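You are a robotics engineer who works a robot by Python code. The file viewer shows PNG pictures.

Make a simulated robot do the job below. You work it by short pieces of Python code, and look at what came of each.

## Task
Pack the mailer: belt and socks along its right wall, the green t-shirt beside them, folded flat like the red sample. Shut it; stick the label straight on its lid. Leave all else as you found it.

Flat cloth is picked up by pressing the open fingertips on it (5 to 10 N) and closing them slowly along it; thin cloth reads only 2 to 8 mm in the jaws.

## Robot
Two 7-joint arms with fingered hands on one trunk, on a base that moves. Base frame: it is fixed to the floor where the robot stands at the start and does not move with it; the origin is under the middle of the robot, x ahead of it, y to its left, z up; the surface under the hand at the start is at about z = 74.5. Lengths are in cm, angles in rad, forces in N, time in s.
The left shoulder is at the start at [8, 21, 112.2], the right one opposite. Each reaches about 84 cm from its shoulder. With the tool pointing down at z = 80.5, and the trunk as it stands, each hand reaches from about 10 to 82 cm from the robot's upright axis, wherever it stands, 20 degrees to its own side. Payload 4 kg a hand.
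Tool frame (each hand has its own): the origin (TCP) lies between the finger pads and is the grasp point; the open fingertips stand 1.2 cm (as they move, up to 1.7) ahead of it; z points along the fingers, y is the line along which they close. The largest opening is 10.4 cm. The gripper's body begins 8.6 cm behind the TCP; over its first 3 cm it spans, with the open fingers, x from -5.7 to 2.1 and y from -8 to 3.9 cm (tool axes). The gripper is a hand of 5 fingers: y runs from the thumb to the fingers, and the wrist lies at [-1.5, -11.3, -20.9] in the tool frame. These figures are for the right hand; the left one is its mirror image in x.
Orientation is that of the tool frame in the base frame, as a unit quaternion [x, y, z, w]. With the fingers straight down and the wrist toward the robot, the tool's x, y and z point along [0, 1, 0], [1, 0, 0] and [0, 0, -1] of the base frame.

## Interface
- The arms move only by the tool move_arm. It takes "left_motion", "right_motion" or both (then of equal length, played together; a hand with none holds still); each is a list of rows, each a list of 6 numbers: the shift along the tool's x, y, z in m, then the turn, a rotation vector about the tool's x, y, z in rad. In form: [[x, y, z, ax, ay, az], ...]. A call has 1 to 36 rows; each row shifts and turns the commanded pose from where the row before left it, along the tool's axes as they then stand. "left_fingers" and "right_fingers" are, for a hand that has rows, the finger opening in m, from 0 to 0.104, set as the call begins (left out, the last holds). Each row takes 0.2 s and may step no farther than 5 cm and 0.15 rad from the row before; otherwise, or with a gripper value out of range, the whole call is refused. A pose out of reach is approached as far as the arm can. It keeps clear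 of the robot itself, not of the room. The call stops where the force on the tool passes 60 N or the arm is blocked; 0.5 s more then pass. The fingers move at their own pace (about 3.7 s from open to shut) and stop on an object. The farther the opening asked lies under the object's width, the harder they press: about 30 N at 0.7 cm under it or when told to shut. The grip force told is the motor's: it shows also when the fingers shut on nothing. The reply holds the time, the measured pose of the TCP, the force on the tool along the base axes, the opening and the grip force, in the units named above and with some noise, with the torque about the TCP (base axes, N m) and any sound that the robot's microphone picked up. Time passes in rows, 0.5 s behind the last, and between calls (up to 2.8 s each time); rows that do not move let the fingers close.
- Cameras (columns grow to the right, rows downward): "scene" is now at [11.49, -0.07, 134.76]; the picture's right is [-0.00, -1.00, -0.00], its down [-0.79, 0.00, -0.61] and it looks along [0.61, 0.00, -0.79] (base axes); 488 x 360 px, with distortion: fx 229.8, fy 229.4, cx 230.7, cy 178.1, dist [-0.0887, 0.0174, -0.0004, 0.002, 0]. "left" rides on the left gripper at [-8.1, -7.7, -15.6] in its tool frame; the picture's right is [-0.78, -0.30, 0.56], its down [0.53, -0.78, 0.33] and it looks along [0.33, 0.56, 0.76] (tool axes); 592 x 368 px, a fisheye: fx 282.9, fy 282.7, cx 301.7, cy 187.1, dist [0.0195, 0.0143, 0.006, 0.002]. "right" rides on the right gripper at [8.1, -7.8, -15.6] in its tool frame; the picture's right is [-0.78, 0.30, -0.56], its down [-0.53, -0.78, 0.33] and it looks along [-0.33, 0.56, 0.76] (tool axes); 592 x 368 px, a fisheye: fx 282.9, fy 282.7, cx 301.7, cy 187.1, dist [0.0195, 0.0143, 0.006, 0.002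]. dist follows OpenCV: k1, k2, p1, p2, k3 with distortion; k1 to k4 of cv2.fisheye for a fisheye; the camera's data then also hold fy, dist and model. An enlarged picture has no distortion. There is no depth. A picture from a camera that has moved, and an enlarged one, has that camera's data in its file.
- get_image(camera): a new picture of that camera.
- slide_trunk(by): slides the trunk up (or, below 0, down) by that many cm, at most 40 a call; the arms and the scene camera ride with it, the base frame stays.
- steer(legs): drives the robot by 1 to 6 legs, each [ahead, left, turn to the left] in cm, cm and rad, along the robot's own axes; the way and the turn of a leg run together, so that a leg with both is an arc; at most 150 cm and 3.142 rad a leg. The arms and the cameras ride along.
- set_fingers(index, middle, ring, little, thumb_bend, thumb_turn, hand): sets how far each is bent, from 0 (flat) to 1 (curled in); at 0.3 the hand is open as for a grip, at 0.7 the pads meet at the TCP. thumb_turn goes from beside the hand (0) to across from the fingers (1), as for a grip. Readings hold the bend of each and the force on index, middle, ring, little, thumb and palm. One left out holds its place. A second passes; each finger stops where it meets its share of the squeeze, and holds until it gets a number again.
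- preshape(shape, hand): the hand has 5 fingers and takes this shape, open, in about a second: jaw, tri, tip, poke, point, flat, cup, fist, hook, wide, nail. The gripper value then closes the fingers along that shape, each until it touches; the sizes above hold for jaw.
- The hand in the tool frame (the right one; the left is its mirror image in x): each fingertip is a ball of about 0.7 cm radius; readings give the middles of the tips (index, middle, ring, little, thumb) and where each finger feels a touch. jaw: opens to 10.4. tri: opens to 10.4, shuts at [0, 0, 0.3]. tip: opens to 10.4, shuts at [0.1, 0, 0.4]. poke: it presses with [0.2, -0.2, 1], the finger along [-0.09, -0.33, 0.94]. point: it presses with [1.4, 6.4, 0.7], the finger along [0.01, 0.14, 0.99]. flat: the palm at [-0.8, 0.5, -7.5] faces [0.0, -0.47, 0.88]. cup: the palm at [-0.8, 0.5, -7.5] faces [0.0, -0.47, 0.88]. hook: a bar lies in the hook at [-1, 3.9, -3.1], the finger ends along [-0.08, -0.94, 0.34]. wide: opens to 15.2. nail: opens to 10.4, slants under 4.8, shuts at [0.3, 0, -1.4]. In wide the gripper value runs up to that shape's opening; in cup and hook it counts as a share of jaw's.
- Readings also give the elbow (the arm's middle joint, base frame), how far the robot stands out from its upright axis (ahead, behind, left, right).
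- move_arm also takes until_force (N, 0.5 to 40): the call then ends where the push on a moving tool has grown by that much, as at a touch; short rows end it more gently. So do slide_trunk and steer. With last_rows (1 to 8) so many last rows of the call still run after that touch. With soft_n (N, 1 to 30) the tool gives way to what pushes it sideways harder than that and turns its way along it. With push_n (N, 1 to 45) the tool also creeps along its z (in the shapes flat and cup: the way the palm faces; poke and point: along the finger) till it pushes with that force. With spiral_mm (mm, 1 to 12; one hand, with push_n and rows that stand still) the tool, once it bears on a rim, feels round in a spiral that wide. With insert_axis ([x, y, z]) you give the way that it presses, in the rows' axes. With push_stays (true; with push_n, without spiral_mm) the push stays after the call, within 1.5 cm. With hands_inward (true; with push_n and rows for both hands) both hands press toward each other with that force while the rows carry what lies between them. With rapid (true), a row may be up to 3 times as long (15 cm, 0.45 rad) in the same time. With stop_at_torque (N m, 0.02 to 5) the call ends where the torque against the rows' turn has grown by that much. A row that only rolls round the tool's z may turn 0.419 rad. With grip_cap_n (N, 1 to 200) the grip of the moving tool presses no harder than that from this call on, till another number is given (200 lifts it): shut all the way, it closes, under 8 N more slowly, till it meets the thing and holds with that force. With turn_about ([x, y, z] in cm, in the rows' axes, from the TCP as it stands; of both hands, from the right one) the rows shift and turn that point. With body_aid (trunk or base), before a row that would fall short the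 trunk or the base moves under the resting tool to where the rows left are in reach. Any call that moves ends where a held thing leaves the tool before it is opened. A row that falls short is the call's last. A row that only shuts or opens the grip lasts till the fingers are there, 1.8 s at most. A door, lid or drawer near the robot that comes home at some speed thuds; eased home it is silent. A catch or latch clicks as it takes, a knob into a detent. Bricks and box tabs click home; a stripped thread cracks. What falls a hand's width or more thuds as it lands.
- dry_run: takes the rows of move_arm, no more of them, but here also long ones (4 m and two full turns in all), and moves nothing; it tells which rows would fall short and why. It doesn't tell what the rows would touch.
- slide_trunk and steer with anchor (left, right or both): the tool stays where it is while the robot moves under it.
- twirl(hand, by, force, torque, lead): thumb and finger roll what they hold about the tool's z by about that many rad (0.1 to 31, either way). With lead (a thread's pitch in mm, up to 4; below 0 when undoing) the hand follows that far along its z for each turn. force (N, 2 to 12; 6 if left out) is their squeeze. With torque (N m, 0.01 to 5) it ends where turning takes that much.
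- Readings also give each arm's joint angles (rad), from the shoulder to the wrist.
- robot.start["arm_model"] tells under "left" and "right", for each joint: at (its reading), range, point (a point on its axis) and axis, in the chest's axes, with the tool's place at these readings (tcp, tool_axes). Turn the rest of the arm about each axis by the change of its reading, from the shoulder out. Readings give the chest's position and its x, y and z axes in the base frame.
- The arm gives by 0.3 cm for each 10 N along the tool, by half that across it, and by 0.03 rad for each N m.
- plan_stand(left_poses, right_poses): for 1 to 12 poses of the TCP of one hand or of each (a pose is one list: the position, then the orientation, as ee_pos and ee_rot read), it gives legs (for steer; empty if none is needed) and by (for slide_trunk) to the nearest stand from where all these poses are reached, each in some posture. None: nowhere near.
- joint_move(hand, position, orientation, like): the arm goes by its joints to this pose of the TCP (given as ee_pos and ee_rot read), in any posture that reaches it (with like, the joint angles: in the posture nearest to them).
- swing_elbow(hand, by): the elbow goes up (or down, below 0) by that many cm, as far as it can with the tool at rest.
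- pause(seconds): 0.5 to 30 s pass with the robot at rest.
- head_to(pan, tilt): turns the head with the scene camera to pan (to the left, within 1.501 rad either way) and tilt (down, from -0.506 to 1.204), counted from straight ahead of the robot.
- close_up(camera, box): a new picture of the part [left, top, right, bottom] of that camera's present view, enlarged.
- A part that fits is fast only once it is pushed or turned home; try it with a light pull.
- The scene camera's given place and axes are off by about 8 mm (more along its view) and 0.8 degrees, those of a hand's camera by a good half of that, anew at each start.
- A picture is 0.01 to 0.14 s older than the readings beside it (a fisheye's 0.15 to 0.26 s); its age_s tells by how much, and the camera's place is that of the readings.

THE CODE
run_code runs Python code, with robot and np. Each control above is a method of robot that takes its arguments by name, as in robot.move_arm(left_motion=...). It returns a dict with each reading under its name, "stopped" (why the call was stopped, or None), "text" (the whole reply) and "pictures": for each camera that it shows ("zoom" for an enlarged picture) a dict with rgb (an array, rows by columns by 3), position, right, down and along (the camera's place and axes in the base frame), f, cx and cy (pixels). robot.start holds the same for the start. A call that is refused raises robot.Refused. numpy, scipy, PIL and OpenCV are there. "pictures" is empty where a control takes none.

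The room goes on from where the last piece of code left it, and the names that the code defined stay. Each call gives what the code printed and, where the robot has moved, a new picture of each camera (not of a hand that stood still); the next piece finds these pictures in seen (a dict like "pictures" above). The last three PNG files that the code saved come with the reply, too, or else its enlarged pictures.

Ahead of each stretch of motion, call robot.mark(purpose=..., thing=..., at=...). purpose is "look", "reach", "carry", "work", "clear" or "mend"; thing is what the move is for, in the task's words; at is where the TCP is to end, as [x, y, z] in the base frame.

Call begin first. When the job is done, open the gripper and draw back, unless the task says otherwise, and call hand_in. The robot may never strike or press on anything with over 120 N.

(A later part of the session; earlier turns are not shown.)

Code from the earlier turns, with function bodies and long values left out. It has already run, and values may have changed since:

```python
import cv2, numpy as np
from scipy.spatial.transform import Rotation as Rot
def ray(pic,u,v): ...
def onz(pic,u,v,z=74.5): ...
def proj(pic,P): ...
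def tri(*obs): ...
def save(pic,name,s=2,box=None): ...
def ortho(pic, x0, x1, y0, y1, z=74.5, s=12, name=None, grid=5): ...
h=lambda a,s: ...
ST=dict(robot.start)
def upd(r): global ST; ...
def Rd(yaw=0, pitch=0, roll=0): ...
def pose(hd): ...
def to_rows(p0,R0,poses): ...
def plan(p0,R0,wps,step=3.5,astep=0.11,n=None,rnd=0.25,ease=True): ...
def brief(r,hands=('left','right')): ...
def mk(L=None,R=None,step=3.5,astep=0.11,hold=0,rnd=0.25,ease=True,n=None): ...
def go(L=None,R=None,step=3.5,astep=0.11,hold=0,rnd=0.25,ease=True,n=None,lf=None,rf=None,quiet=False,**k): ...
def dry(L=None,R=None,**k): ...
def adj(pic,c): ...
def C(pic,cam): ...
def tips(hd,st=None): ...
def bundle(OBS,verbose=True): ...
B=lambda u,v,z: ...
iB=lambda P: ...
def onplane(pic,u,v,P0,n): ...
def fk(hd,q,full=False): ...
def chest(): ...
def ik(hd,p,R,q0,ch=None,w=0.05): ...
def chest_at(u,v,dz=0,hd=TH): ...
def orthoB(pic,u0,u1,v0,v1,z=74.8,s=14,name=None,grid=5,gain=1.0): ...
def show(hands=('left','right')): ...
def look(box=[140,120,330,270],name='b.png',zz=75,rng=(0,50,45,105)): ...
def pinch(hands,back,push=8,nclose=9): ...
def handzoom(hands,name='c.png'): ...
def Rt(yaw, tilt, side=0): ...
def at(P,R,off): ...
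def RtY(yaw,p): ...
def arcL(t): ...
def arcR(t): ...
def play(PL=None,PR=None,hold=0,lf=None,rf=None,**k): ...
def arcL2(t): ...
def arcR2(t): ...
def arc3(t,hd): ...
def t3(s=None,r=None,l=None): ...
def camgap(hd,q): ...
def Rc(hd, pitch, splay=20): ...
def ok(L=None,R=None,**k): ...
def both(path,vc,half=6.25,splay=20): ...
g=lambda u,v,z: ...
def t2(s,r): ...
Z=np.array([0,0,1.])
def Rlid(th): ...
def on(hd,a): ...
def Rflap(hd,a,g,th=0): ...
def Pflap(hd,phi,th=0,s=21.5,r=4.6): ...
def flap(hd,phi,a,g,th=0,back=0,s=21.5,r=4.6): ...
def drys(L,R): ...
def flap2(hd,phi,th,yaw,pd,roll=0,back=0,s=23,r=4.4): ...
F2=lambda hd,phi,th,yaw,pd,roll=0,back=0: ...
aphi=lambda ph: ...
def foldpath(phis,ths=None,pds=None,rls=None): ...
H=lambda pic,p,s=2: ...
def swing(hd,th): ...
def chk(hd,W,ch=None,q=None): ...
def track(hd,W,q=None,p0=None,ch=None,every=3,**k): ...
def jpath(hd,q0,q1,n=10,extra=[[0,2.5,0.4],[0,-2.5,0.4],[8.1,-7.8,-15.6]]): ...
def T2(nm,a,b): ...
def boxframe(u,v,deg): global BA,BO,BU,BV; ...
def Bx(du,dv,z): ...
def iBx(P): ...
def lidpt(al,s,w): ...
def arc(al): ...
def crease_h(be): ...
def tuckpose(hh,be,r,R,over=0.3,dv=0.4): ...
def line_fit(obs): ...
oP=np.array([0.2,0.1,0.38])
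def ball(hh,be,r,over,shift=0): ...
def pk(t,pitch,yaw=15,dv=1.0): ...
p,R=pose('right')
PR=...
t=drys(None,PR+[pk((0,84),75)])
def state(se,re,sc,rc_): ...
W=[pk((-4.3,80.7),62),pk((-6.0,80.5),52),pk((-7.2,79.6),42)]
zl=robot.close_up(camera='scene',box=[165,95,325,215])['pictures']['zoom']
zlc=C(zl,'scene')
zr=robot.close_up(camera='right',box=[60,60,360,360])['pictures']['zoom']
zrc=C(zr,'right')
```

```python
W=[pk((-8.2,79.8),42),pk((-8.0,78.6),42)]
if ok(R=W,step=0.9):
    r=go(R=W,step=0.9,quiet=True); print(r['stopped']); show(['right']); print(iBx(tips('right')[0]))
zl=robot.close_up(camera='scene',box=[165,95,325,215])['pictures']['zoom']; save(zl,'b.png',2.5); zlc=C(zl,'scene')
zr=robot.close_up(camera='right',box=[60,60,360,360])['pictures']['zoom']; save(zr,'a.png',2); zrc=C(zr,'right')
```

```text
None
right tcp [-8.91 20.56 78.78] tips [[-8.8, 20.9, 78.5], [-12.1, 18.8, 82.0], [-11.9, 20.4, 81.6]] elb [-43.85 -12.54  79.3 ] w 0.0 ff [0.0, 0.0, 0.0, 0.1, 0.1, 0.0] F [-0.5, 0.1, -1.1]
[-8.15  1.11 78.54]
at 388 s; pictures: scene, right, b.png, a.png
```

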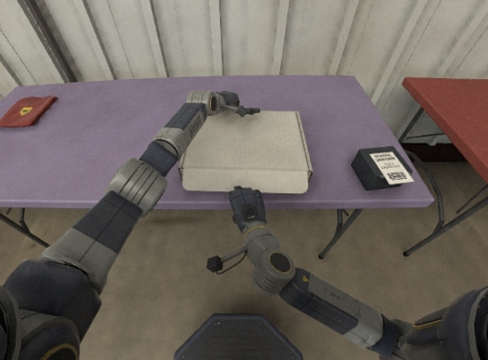

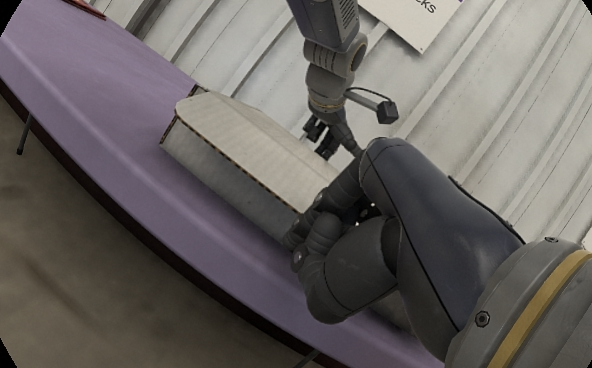

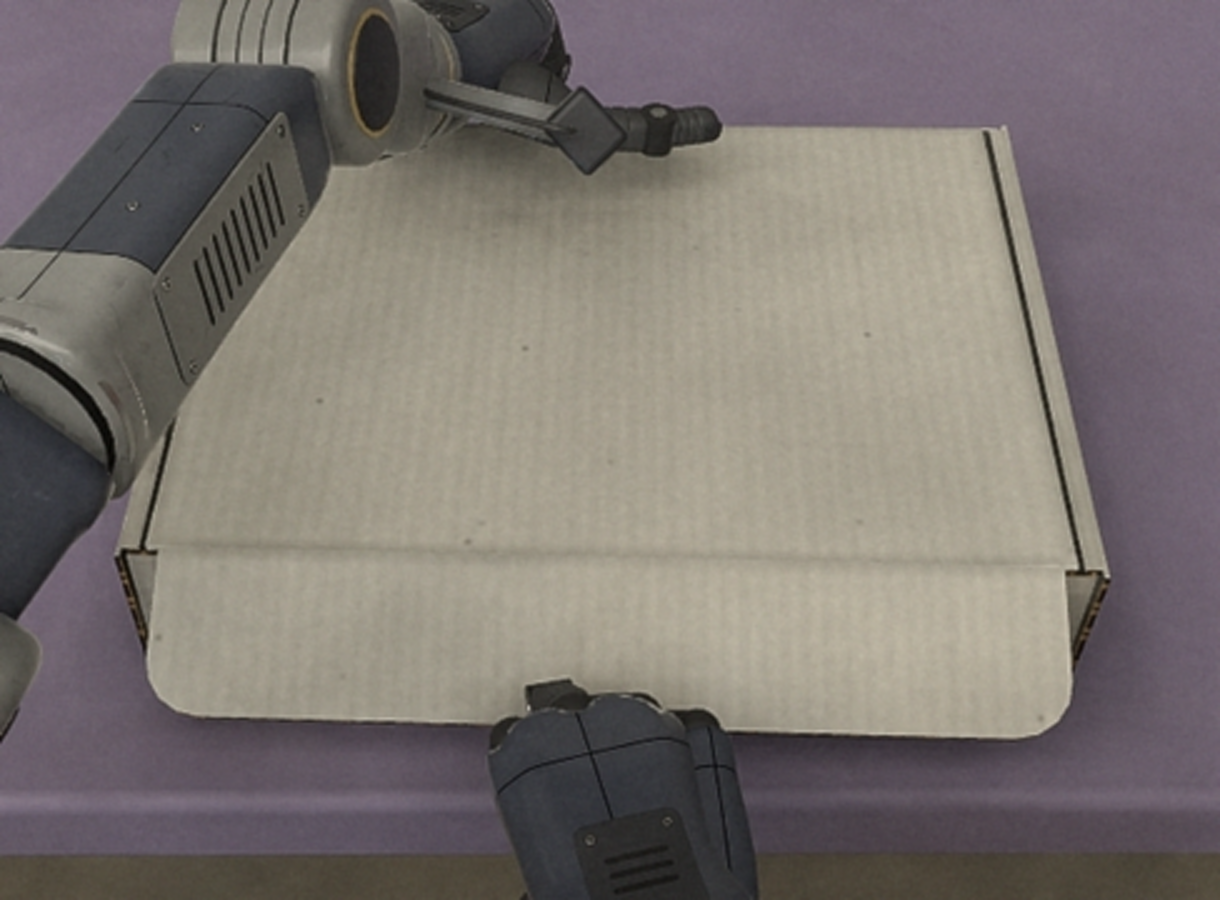

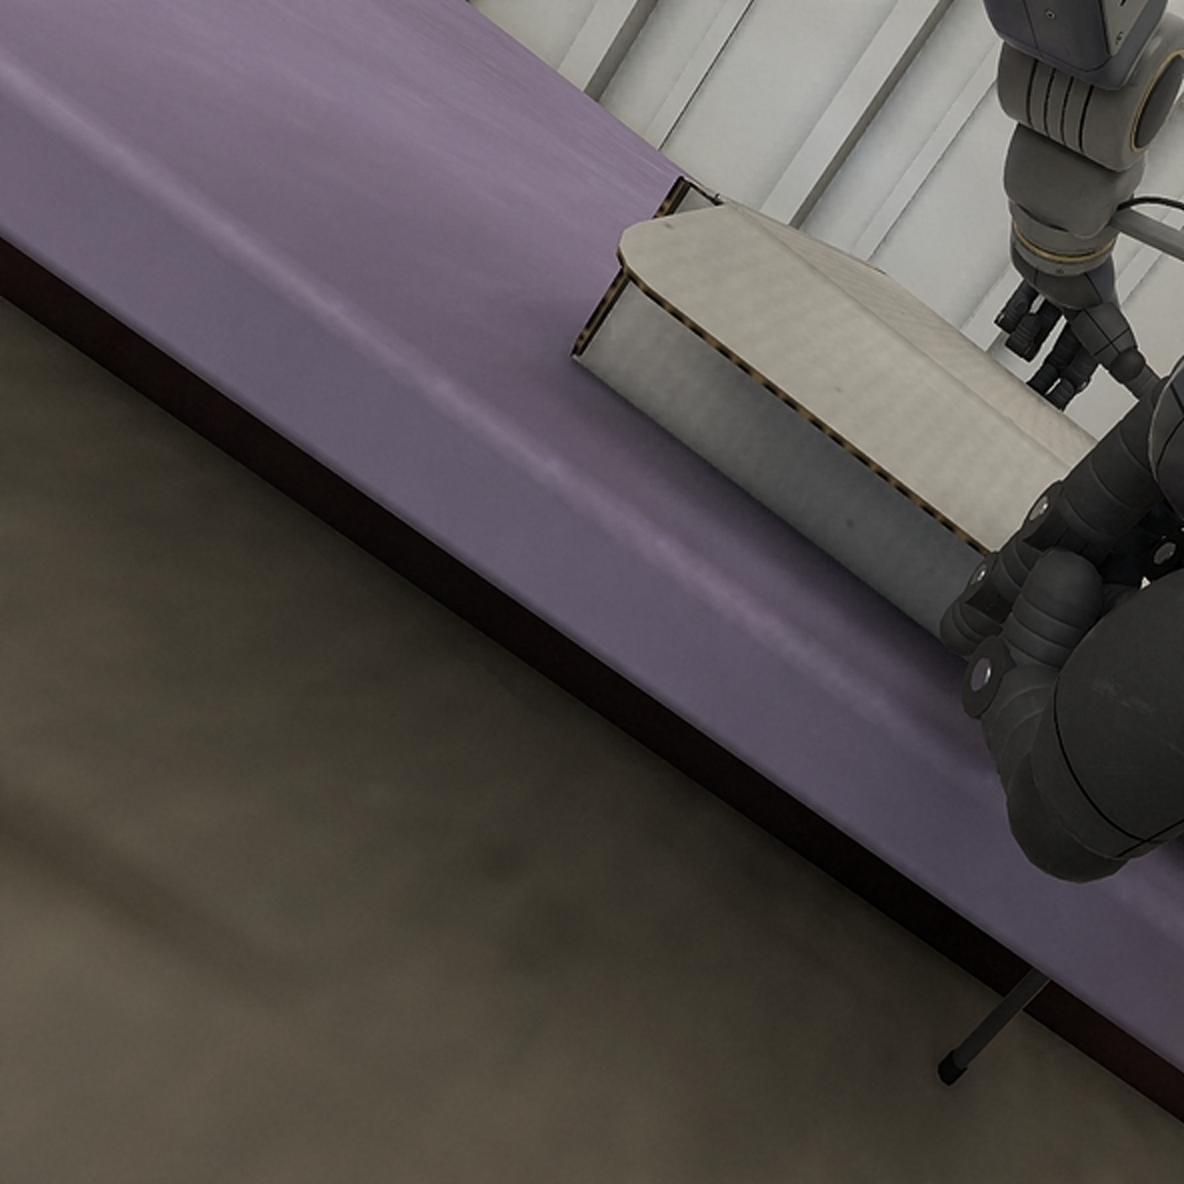

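```python
state([(300,718),(900,736)],[(700,326),(900,481)],[(300,547),(900,564)],[(800,255),(950,367)])
pts=[(-7.3,78.7),(-6.6,78.7),(-6.0,78.55),(-5.4,78.5),(-4.8,78.6),(-4.2,78.8),(-3.6,79.05),(-3.1,79.3)]
PR=[pk(t,42) for t in pts]
robot.mark(purpose='work',thing="the mailer's tuck flap",at=pk((-0.6,80.9),42)[0].tolist())
t=drys(None,PR); print(t[:30])
if t.startswith('every row'):
    r=play(None,PR,until_force=26); show(); print([iBx(t).tolist() for t in tips('left')][:2],iBx(tips('right')[0]),ST['right_bend'])
zl=robot.close_up(camera='scene',box=[165,95,325,215])['pictures']['zoom']; save(zl,'b.png',2.5); zlc=C(zl,'scene')
zr=robot.close_up(camera='right',box=[60,60,360,360])['pictures']['zoom']; save(zr,'a.png',2); zrc=C(zr,'right')
```

```text
edge [-6.54 80.04] [-0.04  0.04 -0.01  0.01] crease [-0.34 82.47] [-0.07  0.07  0.08 -0.08] len 6.66 slope 21.4 tip [-8.15  1.11 78.54] r 8.71 n -0.81
every row is in reach
right fi
stopped None []
left tcp [27.1  20.98 80.08] tips [[28.5, 19.7, 80.4], [28.8, 21.5, 80.2], [21.2, 12.7, 86.4]] elb [-17.62  38.63  96.6 ] w 10.32 ff [8.1, 2.4, 0.0, 0.0, 0.0, 0.1] F [6.4, -2.9, 1.1]
right tcp [-4.33 20.54 79.51] tips [[-5.0, 20.8, 79.1], [-7.5, 18.7, 82.7], [-7.4, 20.3, 82.4]] elb [-45.32  -7.54  77.7 ] w 0.0 ff [9.5, 0.1, 0.0, 0.1, 0.0, 0.0] F [-9.4, 2.0, -3.9]
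[[29.23, 1.16, 80.37], [29.42, 3.01, 80.21]] [-4.29  1.14 79.06] [0.74, 0.93, 0.95, 0.96, 1.0, 1.0]
at 391 s; pictures: scene, right, b.png, a.png
```

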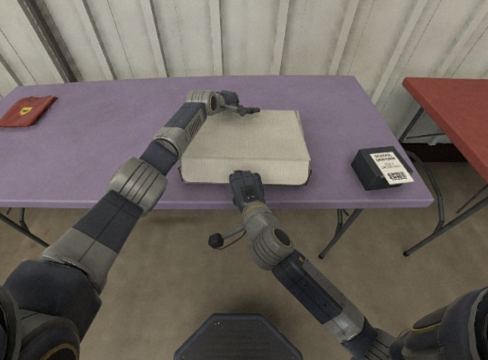

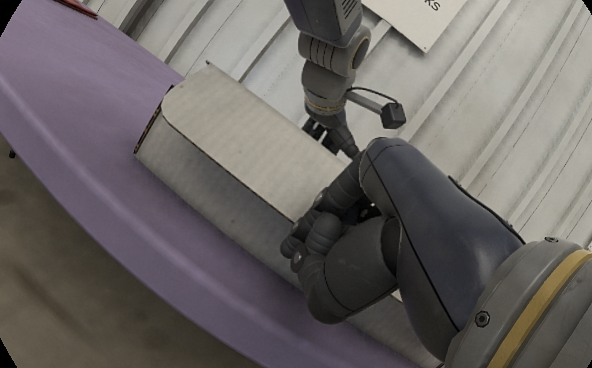

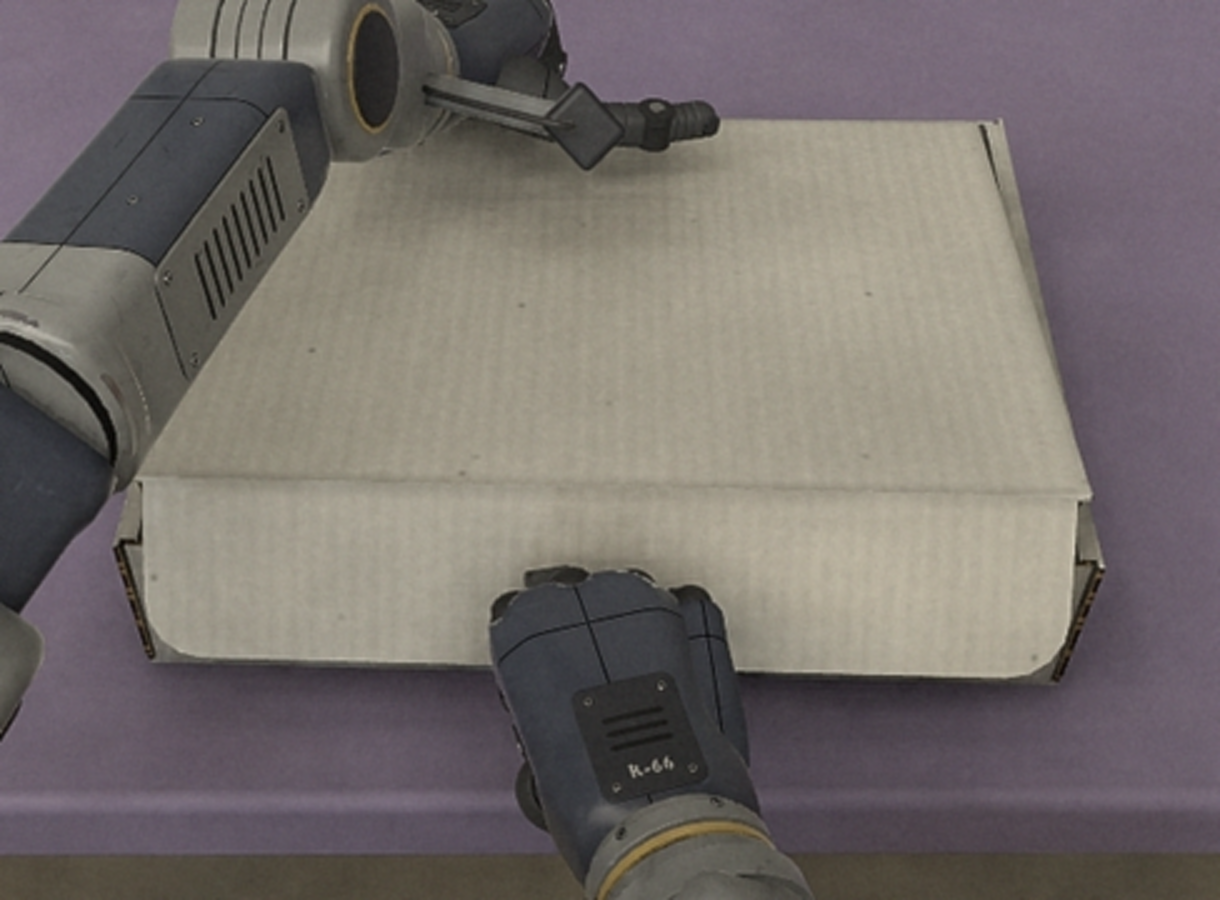

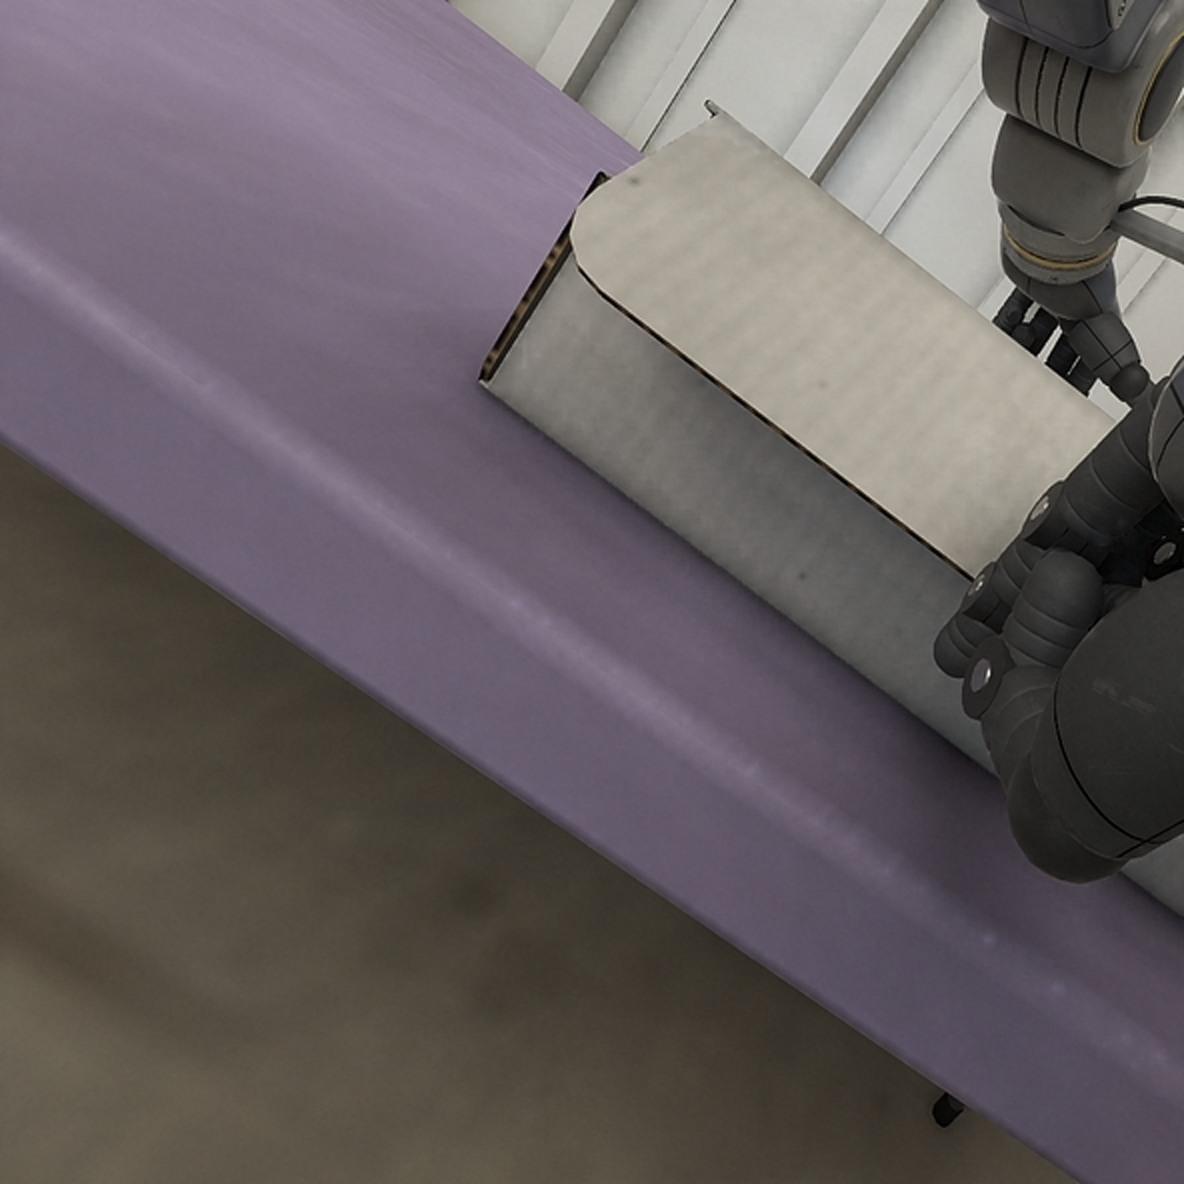

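```python
state([(300,658),(900,675)],[(700,372),(900,525)],[(300,479),(900,493)],[(800,170),(950,287)])
for nm,px in(('FL',(116,543)),('FR',(1104,567)),('BR',(1002,120))): print(nm,iBx(onz(*H(zlc,px,2.5),81.8)))
p,R=pose('right'); oP=R.inv().apply(tips('right')[0]-p); print(oP)
pts=[(-3.8,79.3),(-3.2,79.6),(-2.6,79.9),(-2.0,80.25),(-1.5,80.55),(-1.0,80.85)]
PR=[pk(t,42) for t in pts]
t=drys(None,PR); print(t[:30])
if t.startswith('every row'):
    r=play(None,PR,until_force=14); show(); print([iBx(t).tolist() for t in tips('left')][:2],iBx(tips('right')[0]),ST['right_bend'])
zl=robot.close_up(camera='scene',box=[165,95,325,215])['pictures']['zoom']; save(zl,'b.png',2.5); zlc=C(zl,'scene')
zr=robot.close_up(camera='right',box=[60,20,360,320])['pictures']['zoom']; save(zr,'a.png',2); zrc=C(zr,'right')
```

```text
edge [-4.13 80.52] [-0.04  0.04  0.01 -0.01] crease [ 0.43 85.47] [-0.03  0.03  0.02 -0.02] len 6.73 slope 47.3 tip [-4.29  1.14 79.06] r 7.91 n -0.87
FL [ 0.31 16.86 81.8 ]
FR [  0.21 -21.    81.8 ]
BR [ 28.51 -21.12  81.8 ]
[ 0.4  -0.71 -0.04]
every row is in reach
right fi
stopped None []
left tcp [27.1  21.   80.09] tips [[29.1, 19.2, 80.4], [29.2, 21.6, 80.2], [21.3, 12.7, 86.4]] elb [-17.62  38.63  96.6 ] w 10.27 ff [6.3, 4.2, 0.0, 0.1, 0.0, 0.0] F [6.6, -2.9, -0.5]
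right tcp [-0.84 20.15 81.41] tips [[-0.7, 20.3, 81.2], [-4.0, 18.4, 84.6], [-3.9, 20.0, 84.3]] elb [-48.42   3.66  77.5 ] w 0.0 ff [0.4, 9.1, 0.0, 0.0, 0.0, 0.0] F [-7.6, 2.7, -3.4]
[[29.81, 0.68, 80.43], [29.82, 3.04, 80.21]] [ 0.03  0.83 81.2 ] [0.7, 0.94, 0.95, 0.96, 1.0, 1.0]
at 393 s; pictures: scene, right, b.png, a.png
```

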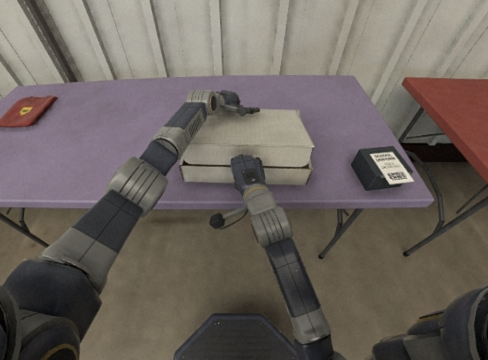

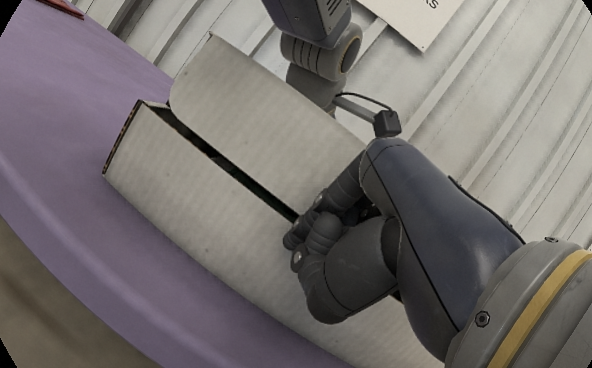

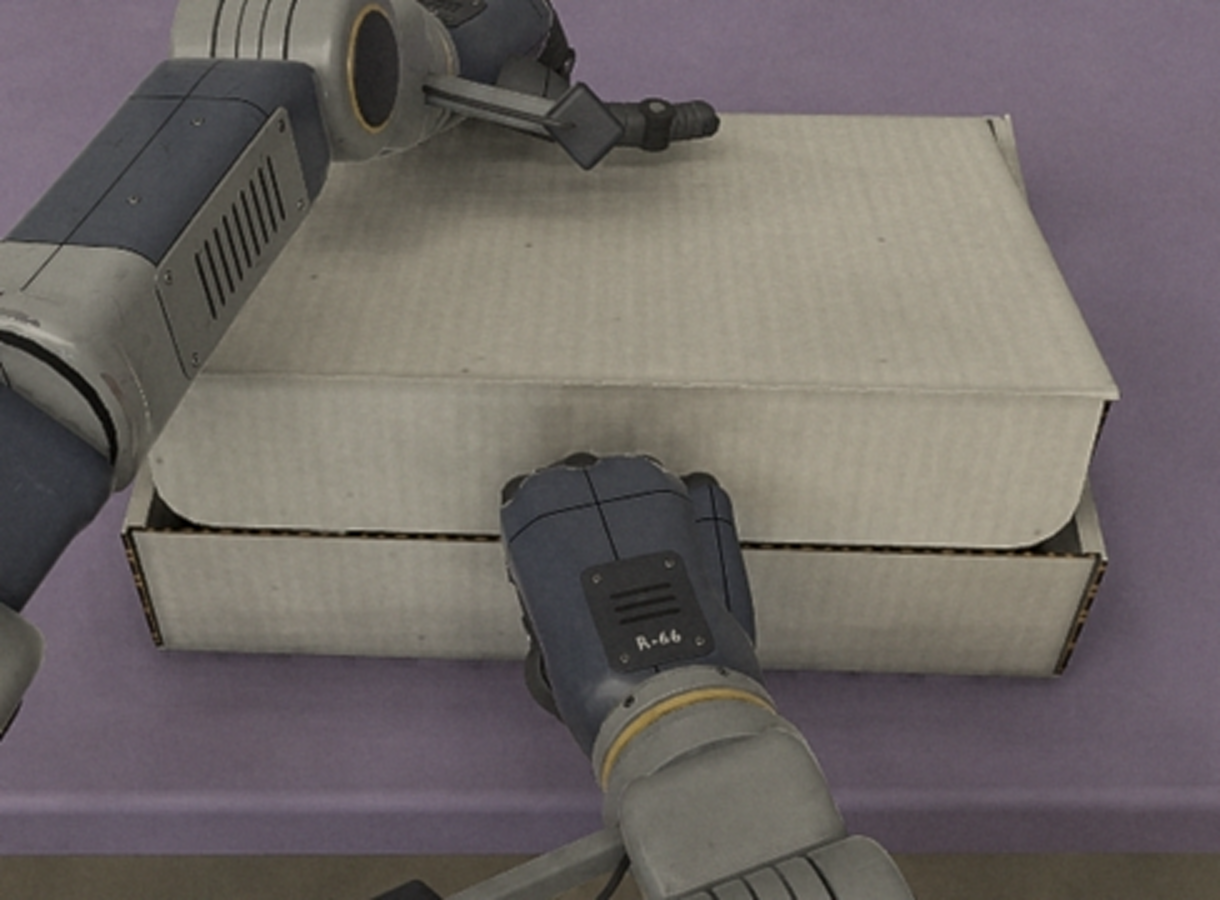

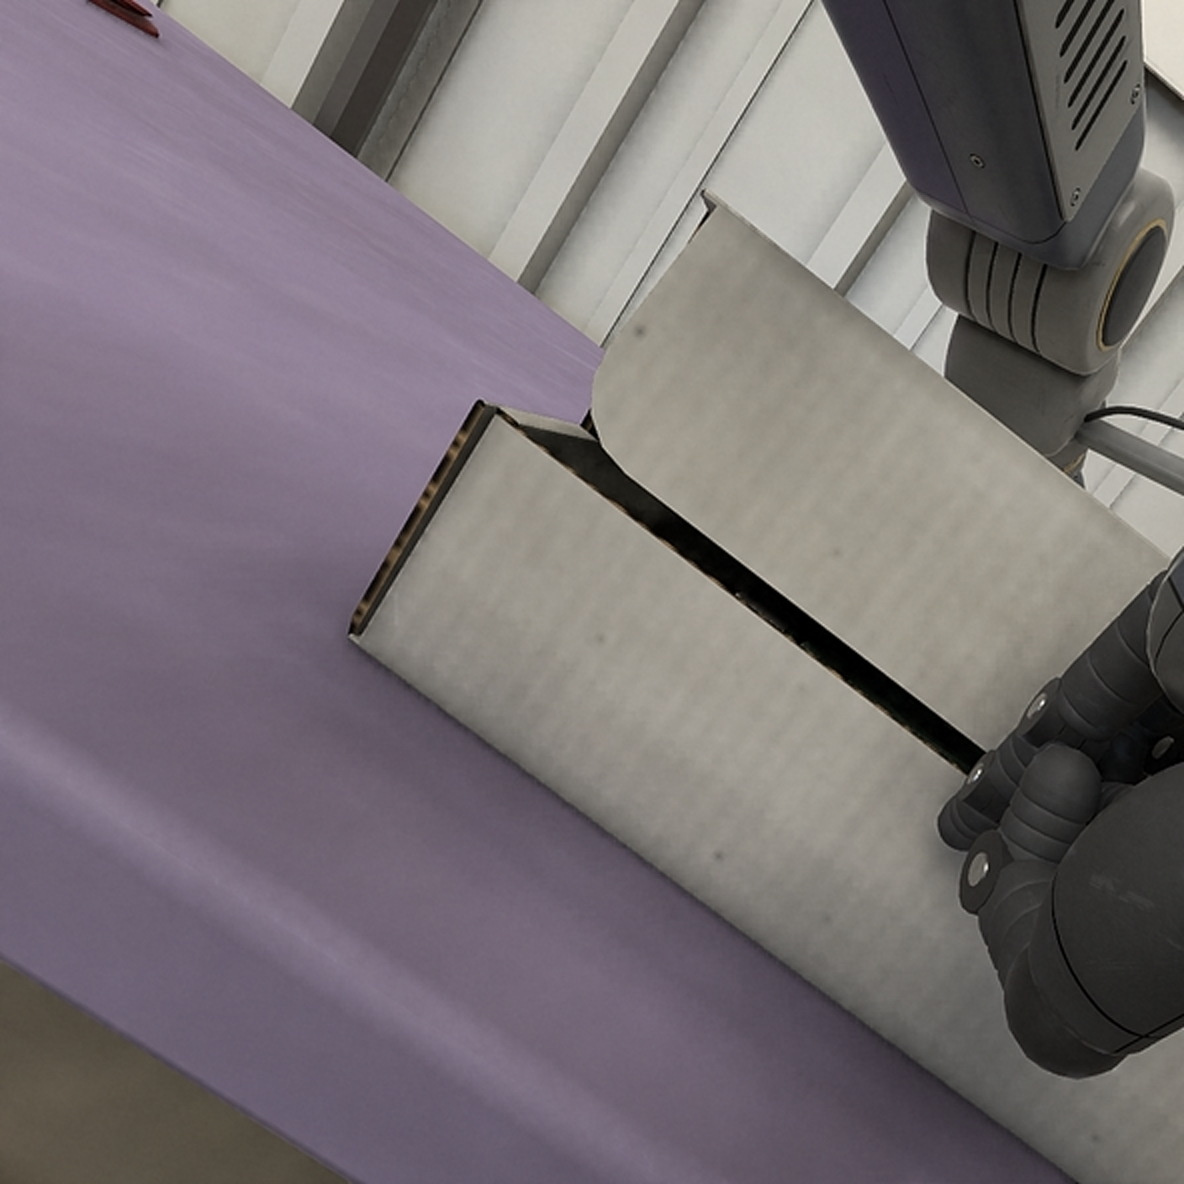

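```python
state([(300,528),(900,546)],[(700,531),(900,687)],[(300,376),(900,388)],[(800,274),(1000,425)])
print('wall top outer',line_fit([H(zlc,(300,537),2.5),H(zlc,(900,552),2.5),H(zrc,(600,493)),H(zrc,(900,721))]))
for nm,px in(('FL',(124,531)),('FR',(1106,559)),('BR',(1010,117))): print(nm,iBx(onz(*H(zlc,px,2.5),81.8)))
p,R=pose('right'); print(ST['right_touch'], iBx(p+R.apply(ST['right_touch'][1])) if ST['right_touch'][1] else None, ST['right_joint angles'])
print(iBx(onz(*H(zrc,(600,820)),74.5)),iBx(onz(*H(zrc,(900,1046)),74.5)))
```

```text
edge [ 0.14 82.96] [-0.09  0.09 -0.03  0.03] crease [ 1.92 89.26] [-0.02  0.02  0.08 -0.08] len 6.55 slope 74.2 tip [ 0.03  0.83 81.2 ] r 8.27 n -0.37
wall top outer (array([ 0.48, 82.14]), array([-0.03,  0.03,  0.  , -0.  ]))
FL [ 0.93 16.66 81.8 ]
FR [  0.6  -21.15  81.8 ]
BR [ 28.76 -21.54  81.8 ]
[[-0.36, 0.38, 1.02], [-1.48, 3.55, -2.3], None, None, None] [ 1.33 -0.47 85.5 ] [1.415, -0.195, -1.834, 1.866, -0.396, -0.536, 0.187]
[ 1.23  8.52 74.5 ] [ 0.98 -1.83 74.5 ]
at 393 s; pictures: none, as the robot has not moved
```

```python
p,R=pose('right'); oK=np.array([-1.3,2.85,-2.95]); K0=p+R.apply(oK); print(iBx(K0))
pit=np.degrees(np.arccos(-R.as_matrix()[2,2])); print(pit)
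def kn(d_du,dz,dp):
    Rn=Rot.from_rotvec(BV*np.radians(dp))*R   # dp>0 tips the fingers down and back
    return (at(K0+d_du*BU+dz*Z,Rn,oK),Rn)
PR=[kn(0.2,0.05,4),kn(0.45,0.1,8),kn(0.7,0.12,12),kn(0.9,0.12,15)]
print([iBx(pp+Rn.apply([0.2,0.1,0.38])).tolist() for pp,Rn in PR])
t=drys(None,PR+[kn(0.3,-2.8,17)]); print(t[:200])
if t.startswith('every row'):
    r=play(None,PR,until_force=14); show(); print([iBx(t).tolist() for t in tips('left')][:2],iBx(tips('right')[0]),ST['right_bend'])
zl=robot.close_up(camera='scene',box=[165,95,325,215])['pictures']['zoom']; save(zl,'b.png',2.5); zlc=C(zl,'scene')
zr=robot.close_up(camera='right',box=[60,20,360,320])['pictures']['zoom']; save(zr,'a.png',2); zrc=C(zr,'right')
```

```text
[ 0.36 -0.57 85.51]
42.127516149888976
[[0.02, 0.93, 81.27], [-0.03, 0.93, 81.37], [-0.07, 0.93, 81.46], [-0.09, 0.93, 81.53]]
every row is in reach
right fingertips at the last pose, as now bent (base frame): [[52.6, 5.9, 78.6], [50.0, 4.3, 82.7], [49.4, 2.7, 83.2], [49.0, 1.4, 83.6], [50.3, 5.9, 82.4]]
stopped None []
left tcp [27.07 21.03 80.09] tips [[28.9, 19.5, 80.4], [29.1, 21.5, 80.2], [21.2, 12.7, 86.4]] elb [-17.62  38.63  96.49] w 10.24 ff [6.1, 3.8, 0.0, 0.0, 0.0, 0.0] F [6.6, -2.8, -1.1]
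right tcp [-1.08 20.1  81.82] tips [[-1.0, 20.4, 81.6], [-3.3, 18.3, 85.7], [-3.3, 19.9, 85.3]] elb [-46.14  11.71  79.9 ] w 0.0 ff [0.0, 9.2, 0.0, 0.0, 0.0, 0.0] F [-8.9, 3.4, -2.3]
[[29.55, 0.96, 80.4], [29.74, 3.01, 80.19]] [-0.29  0.93 81.57] [0.71, 0.93, 0.95, 0.96, 1.0, 1.0]
at 395 s; pictures: scene, right, b.png, a.png
```

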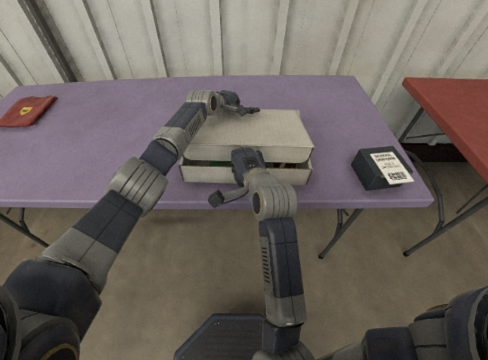

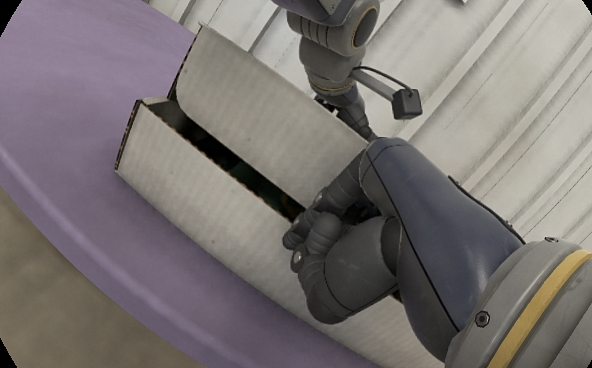

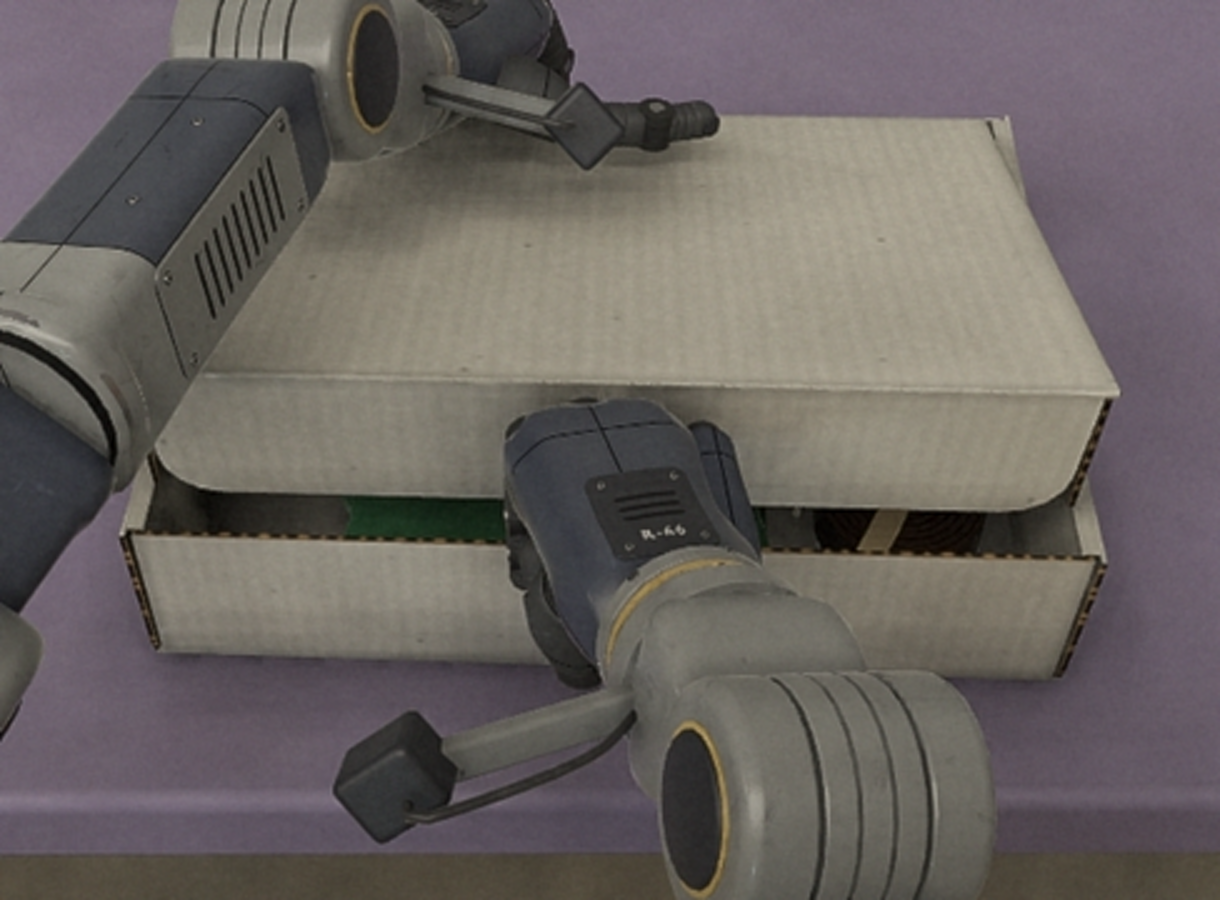

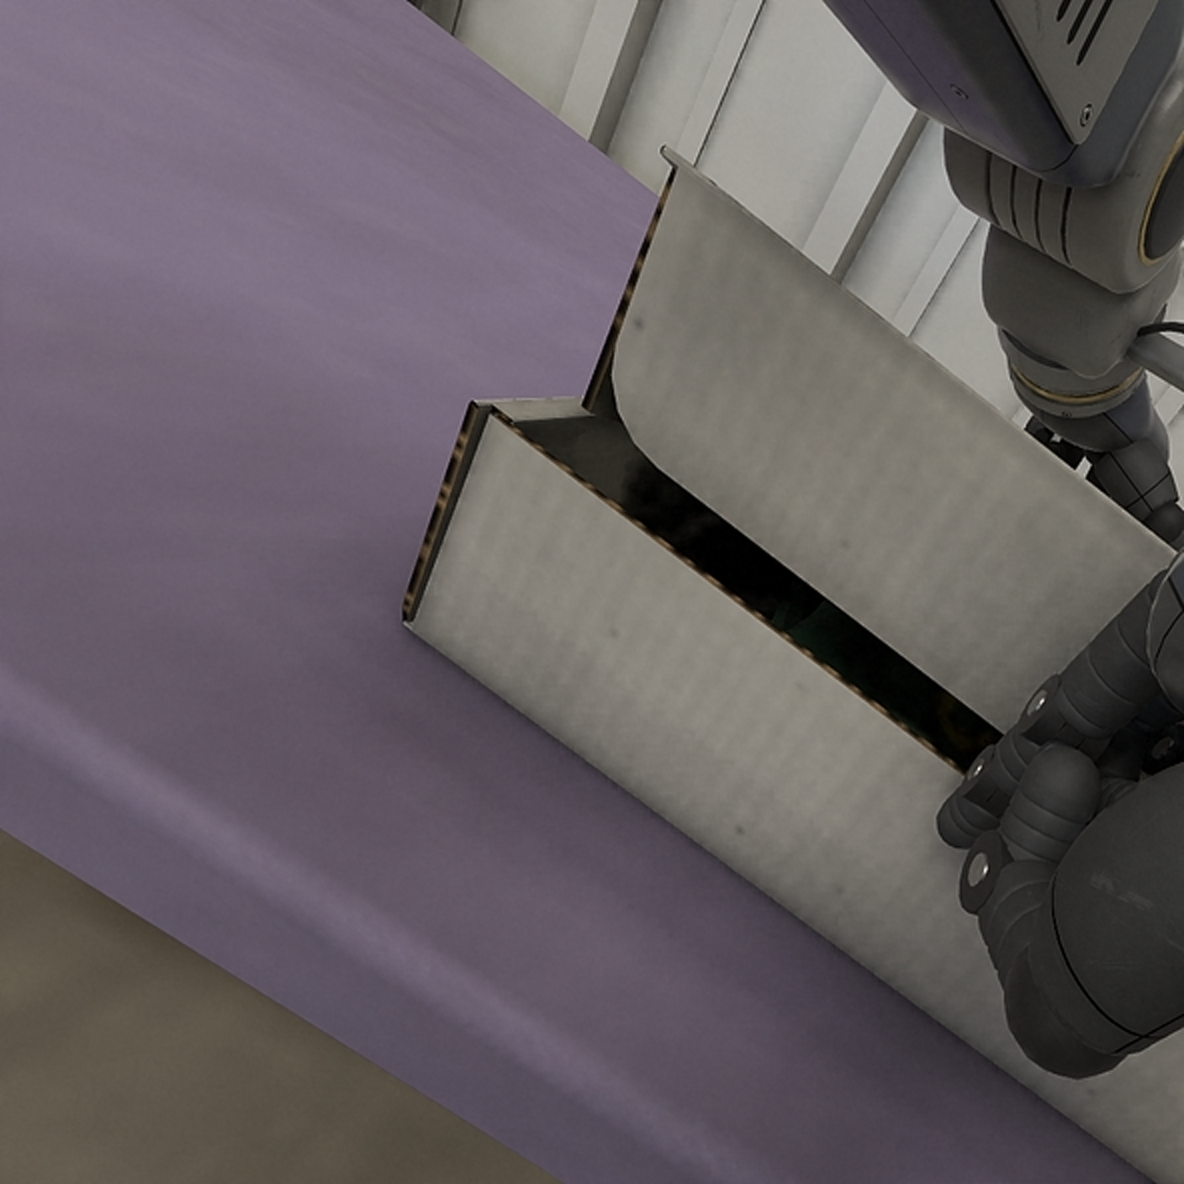

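```python
state([(300,493),(900,509)],[(700,497),(900,653)],[(300,376),(900,388)],[(800,249),(1000,408)])
p,R=pose('right'); K0=p+R.apply(oK); print(iBx(K0))
PR=[kn(-0.05,-0.3,0),kn(-0.15,-0.9,0),kn(-0.3,-1.5,0),kn(-0.45,-2.1,0),kn(-0.6,-2.6,0),kn(-0.7,-2.9,0)]
t=drys(None,PR); print(t[:200])
if t.startswith('every row'):
    r=play(None,PR,until_force=14); show(); print([iBx(t).tolist() for t in tips('left')][:2],iBx(tips('right')[0]),ST['right_bend'])
zl=robot.close_up(camera='scene',box=[165,95,325,215])['pictures']['zoom']; save(zl,'b.png',2.5); zlc=C(zl,'scene')
zr=robot.close_up(camera='right',box=[60,20,360,320])['pictures']['zoom']; save(zr,'a.png',2); zrc=C(zr,'right')
```

```text
edge [ 1.76 83.16] [-0.06  0.06 -0.03  0.03] crease [ 1.51 89.62] [-0.01  0.01  0.   -0.  ] len 6.46 slope 92.2 tip [-0.29  0.93 81.57] r 7.97 n 2.11
[ 1.13 -0.63 85.66]
every row is in reach
right fingertips at the last pose, as now bent (base frame): [[52.6, 6.0, 78.6], [49.9, 4.3, 82.7], [49.3, 2.7, 83.1], [48.9, 1.4, 83.5], [50.2, 5.9, 82.3]]
stopped None []
left tcp [27.04 21.03 80.09] tips [[28.8, 19.3, 80.5], [28.9, 21.6, 80.2], [21.2, 12.7, 86.4]] elb [-17.64  38.73  96.6 ] w 10.21 ff [5.3, 2.9, 0.0, 0.0, 0.1, 0.0] F [5.1, -2.1, -0.8]
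right tcp [-1.72 20.16 78.94] tips [[-1.6, 20.5, 78.7], [-3.9, 18.4, 82.9], [-3.9, 19.9, 82.5]] elb [-48.02  10.91  79.7 ] w 0.0 ff [0.0, 6.4, 0.1, 0.0, 0.0, 0.1] F [-5.7, 1.8, 0.4]
[[29.47, 0.81, 80.46], [29.57, 3.04, 80.23]] [-0.93  0.97 78.68] [0.71, 0.93, 0.95, 0.96, 1.0, 1.0]
at 396 s; pictures: scene, right, b.png, a.png
```

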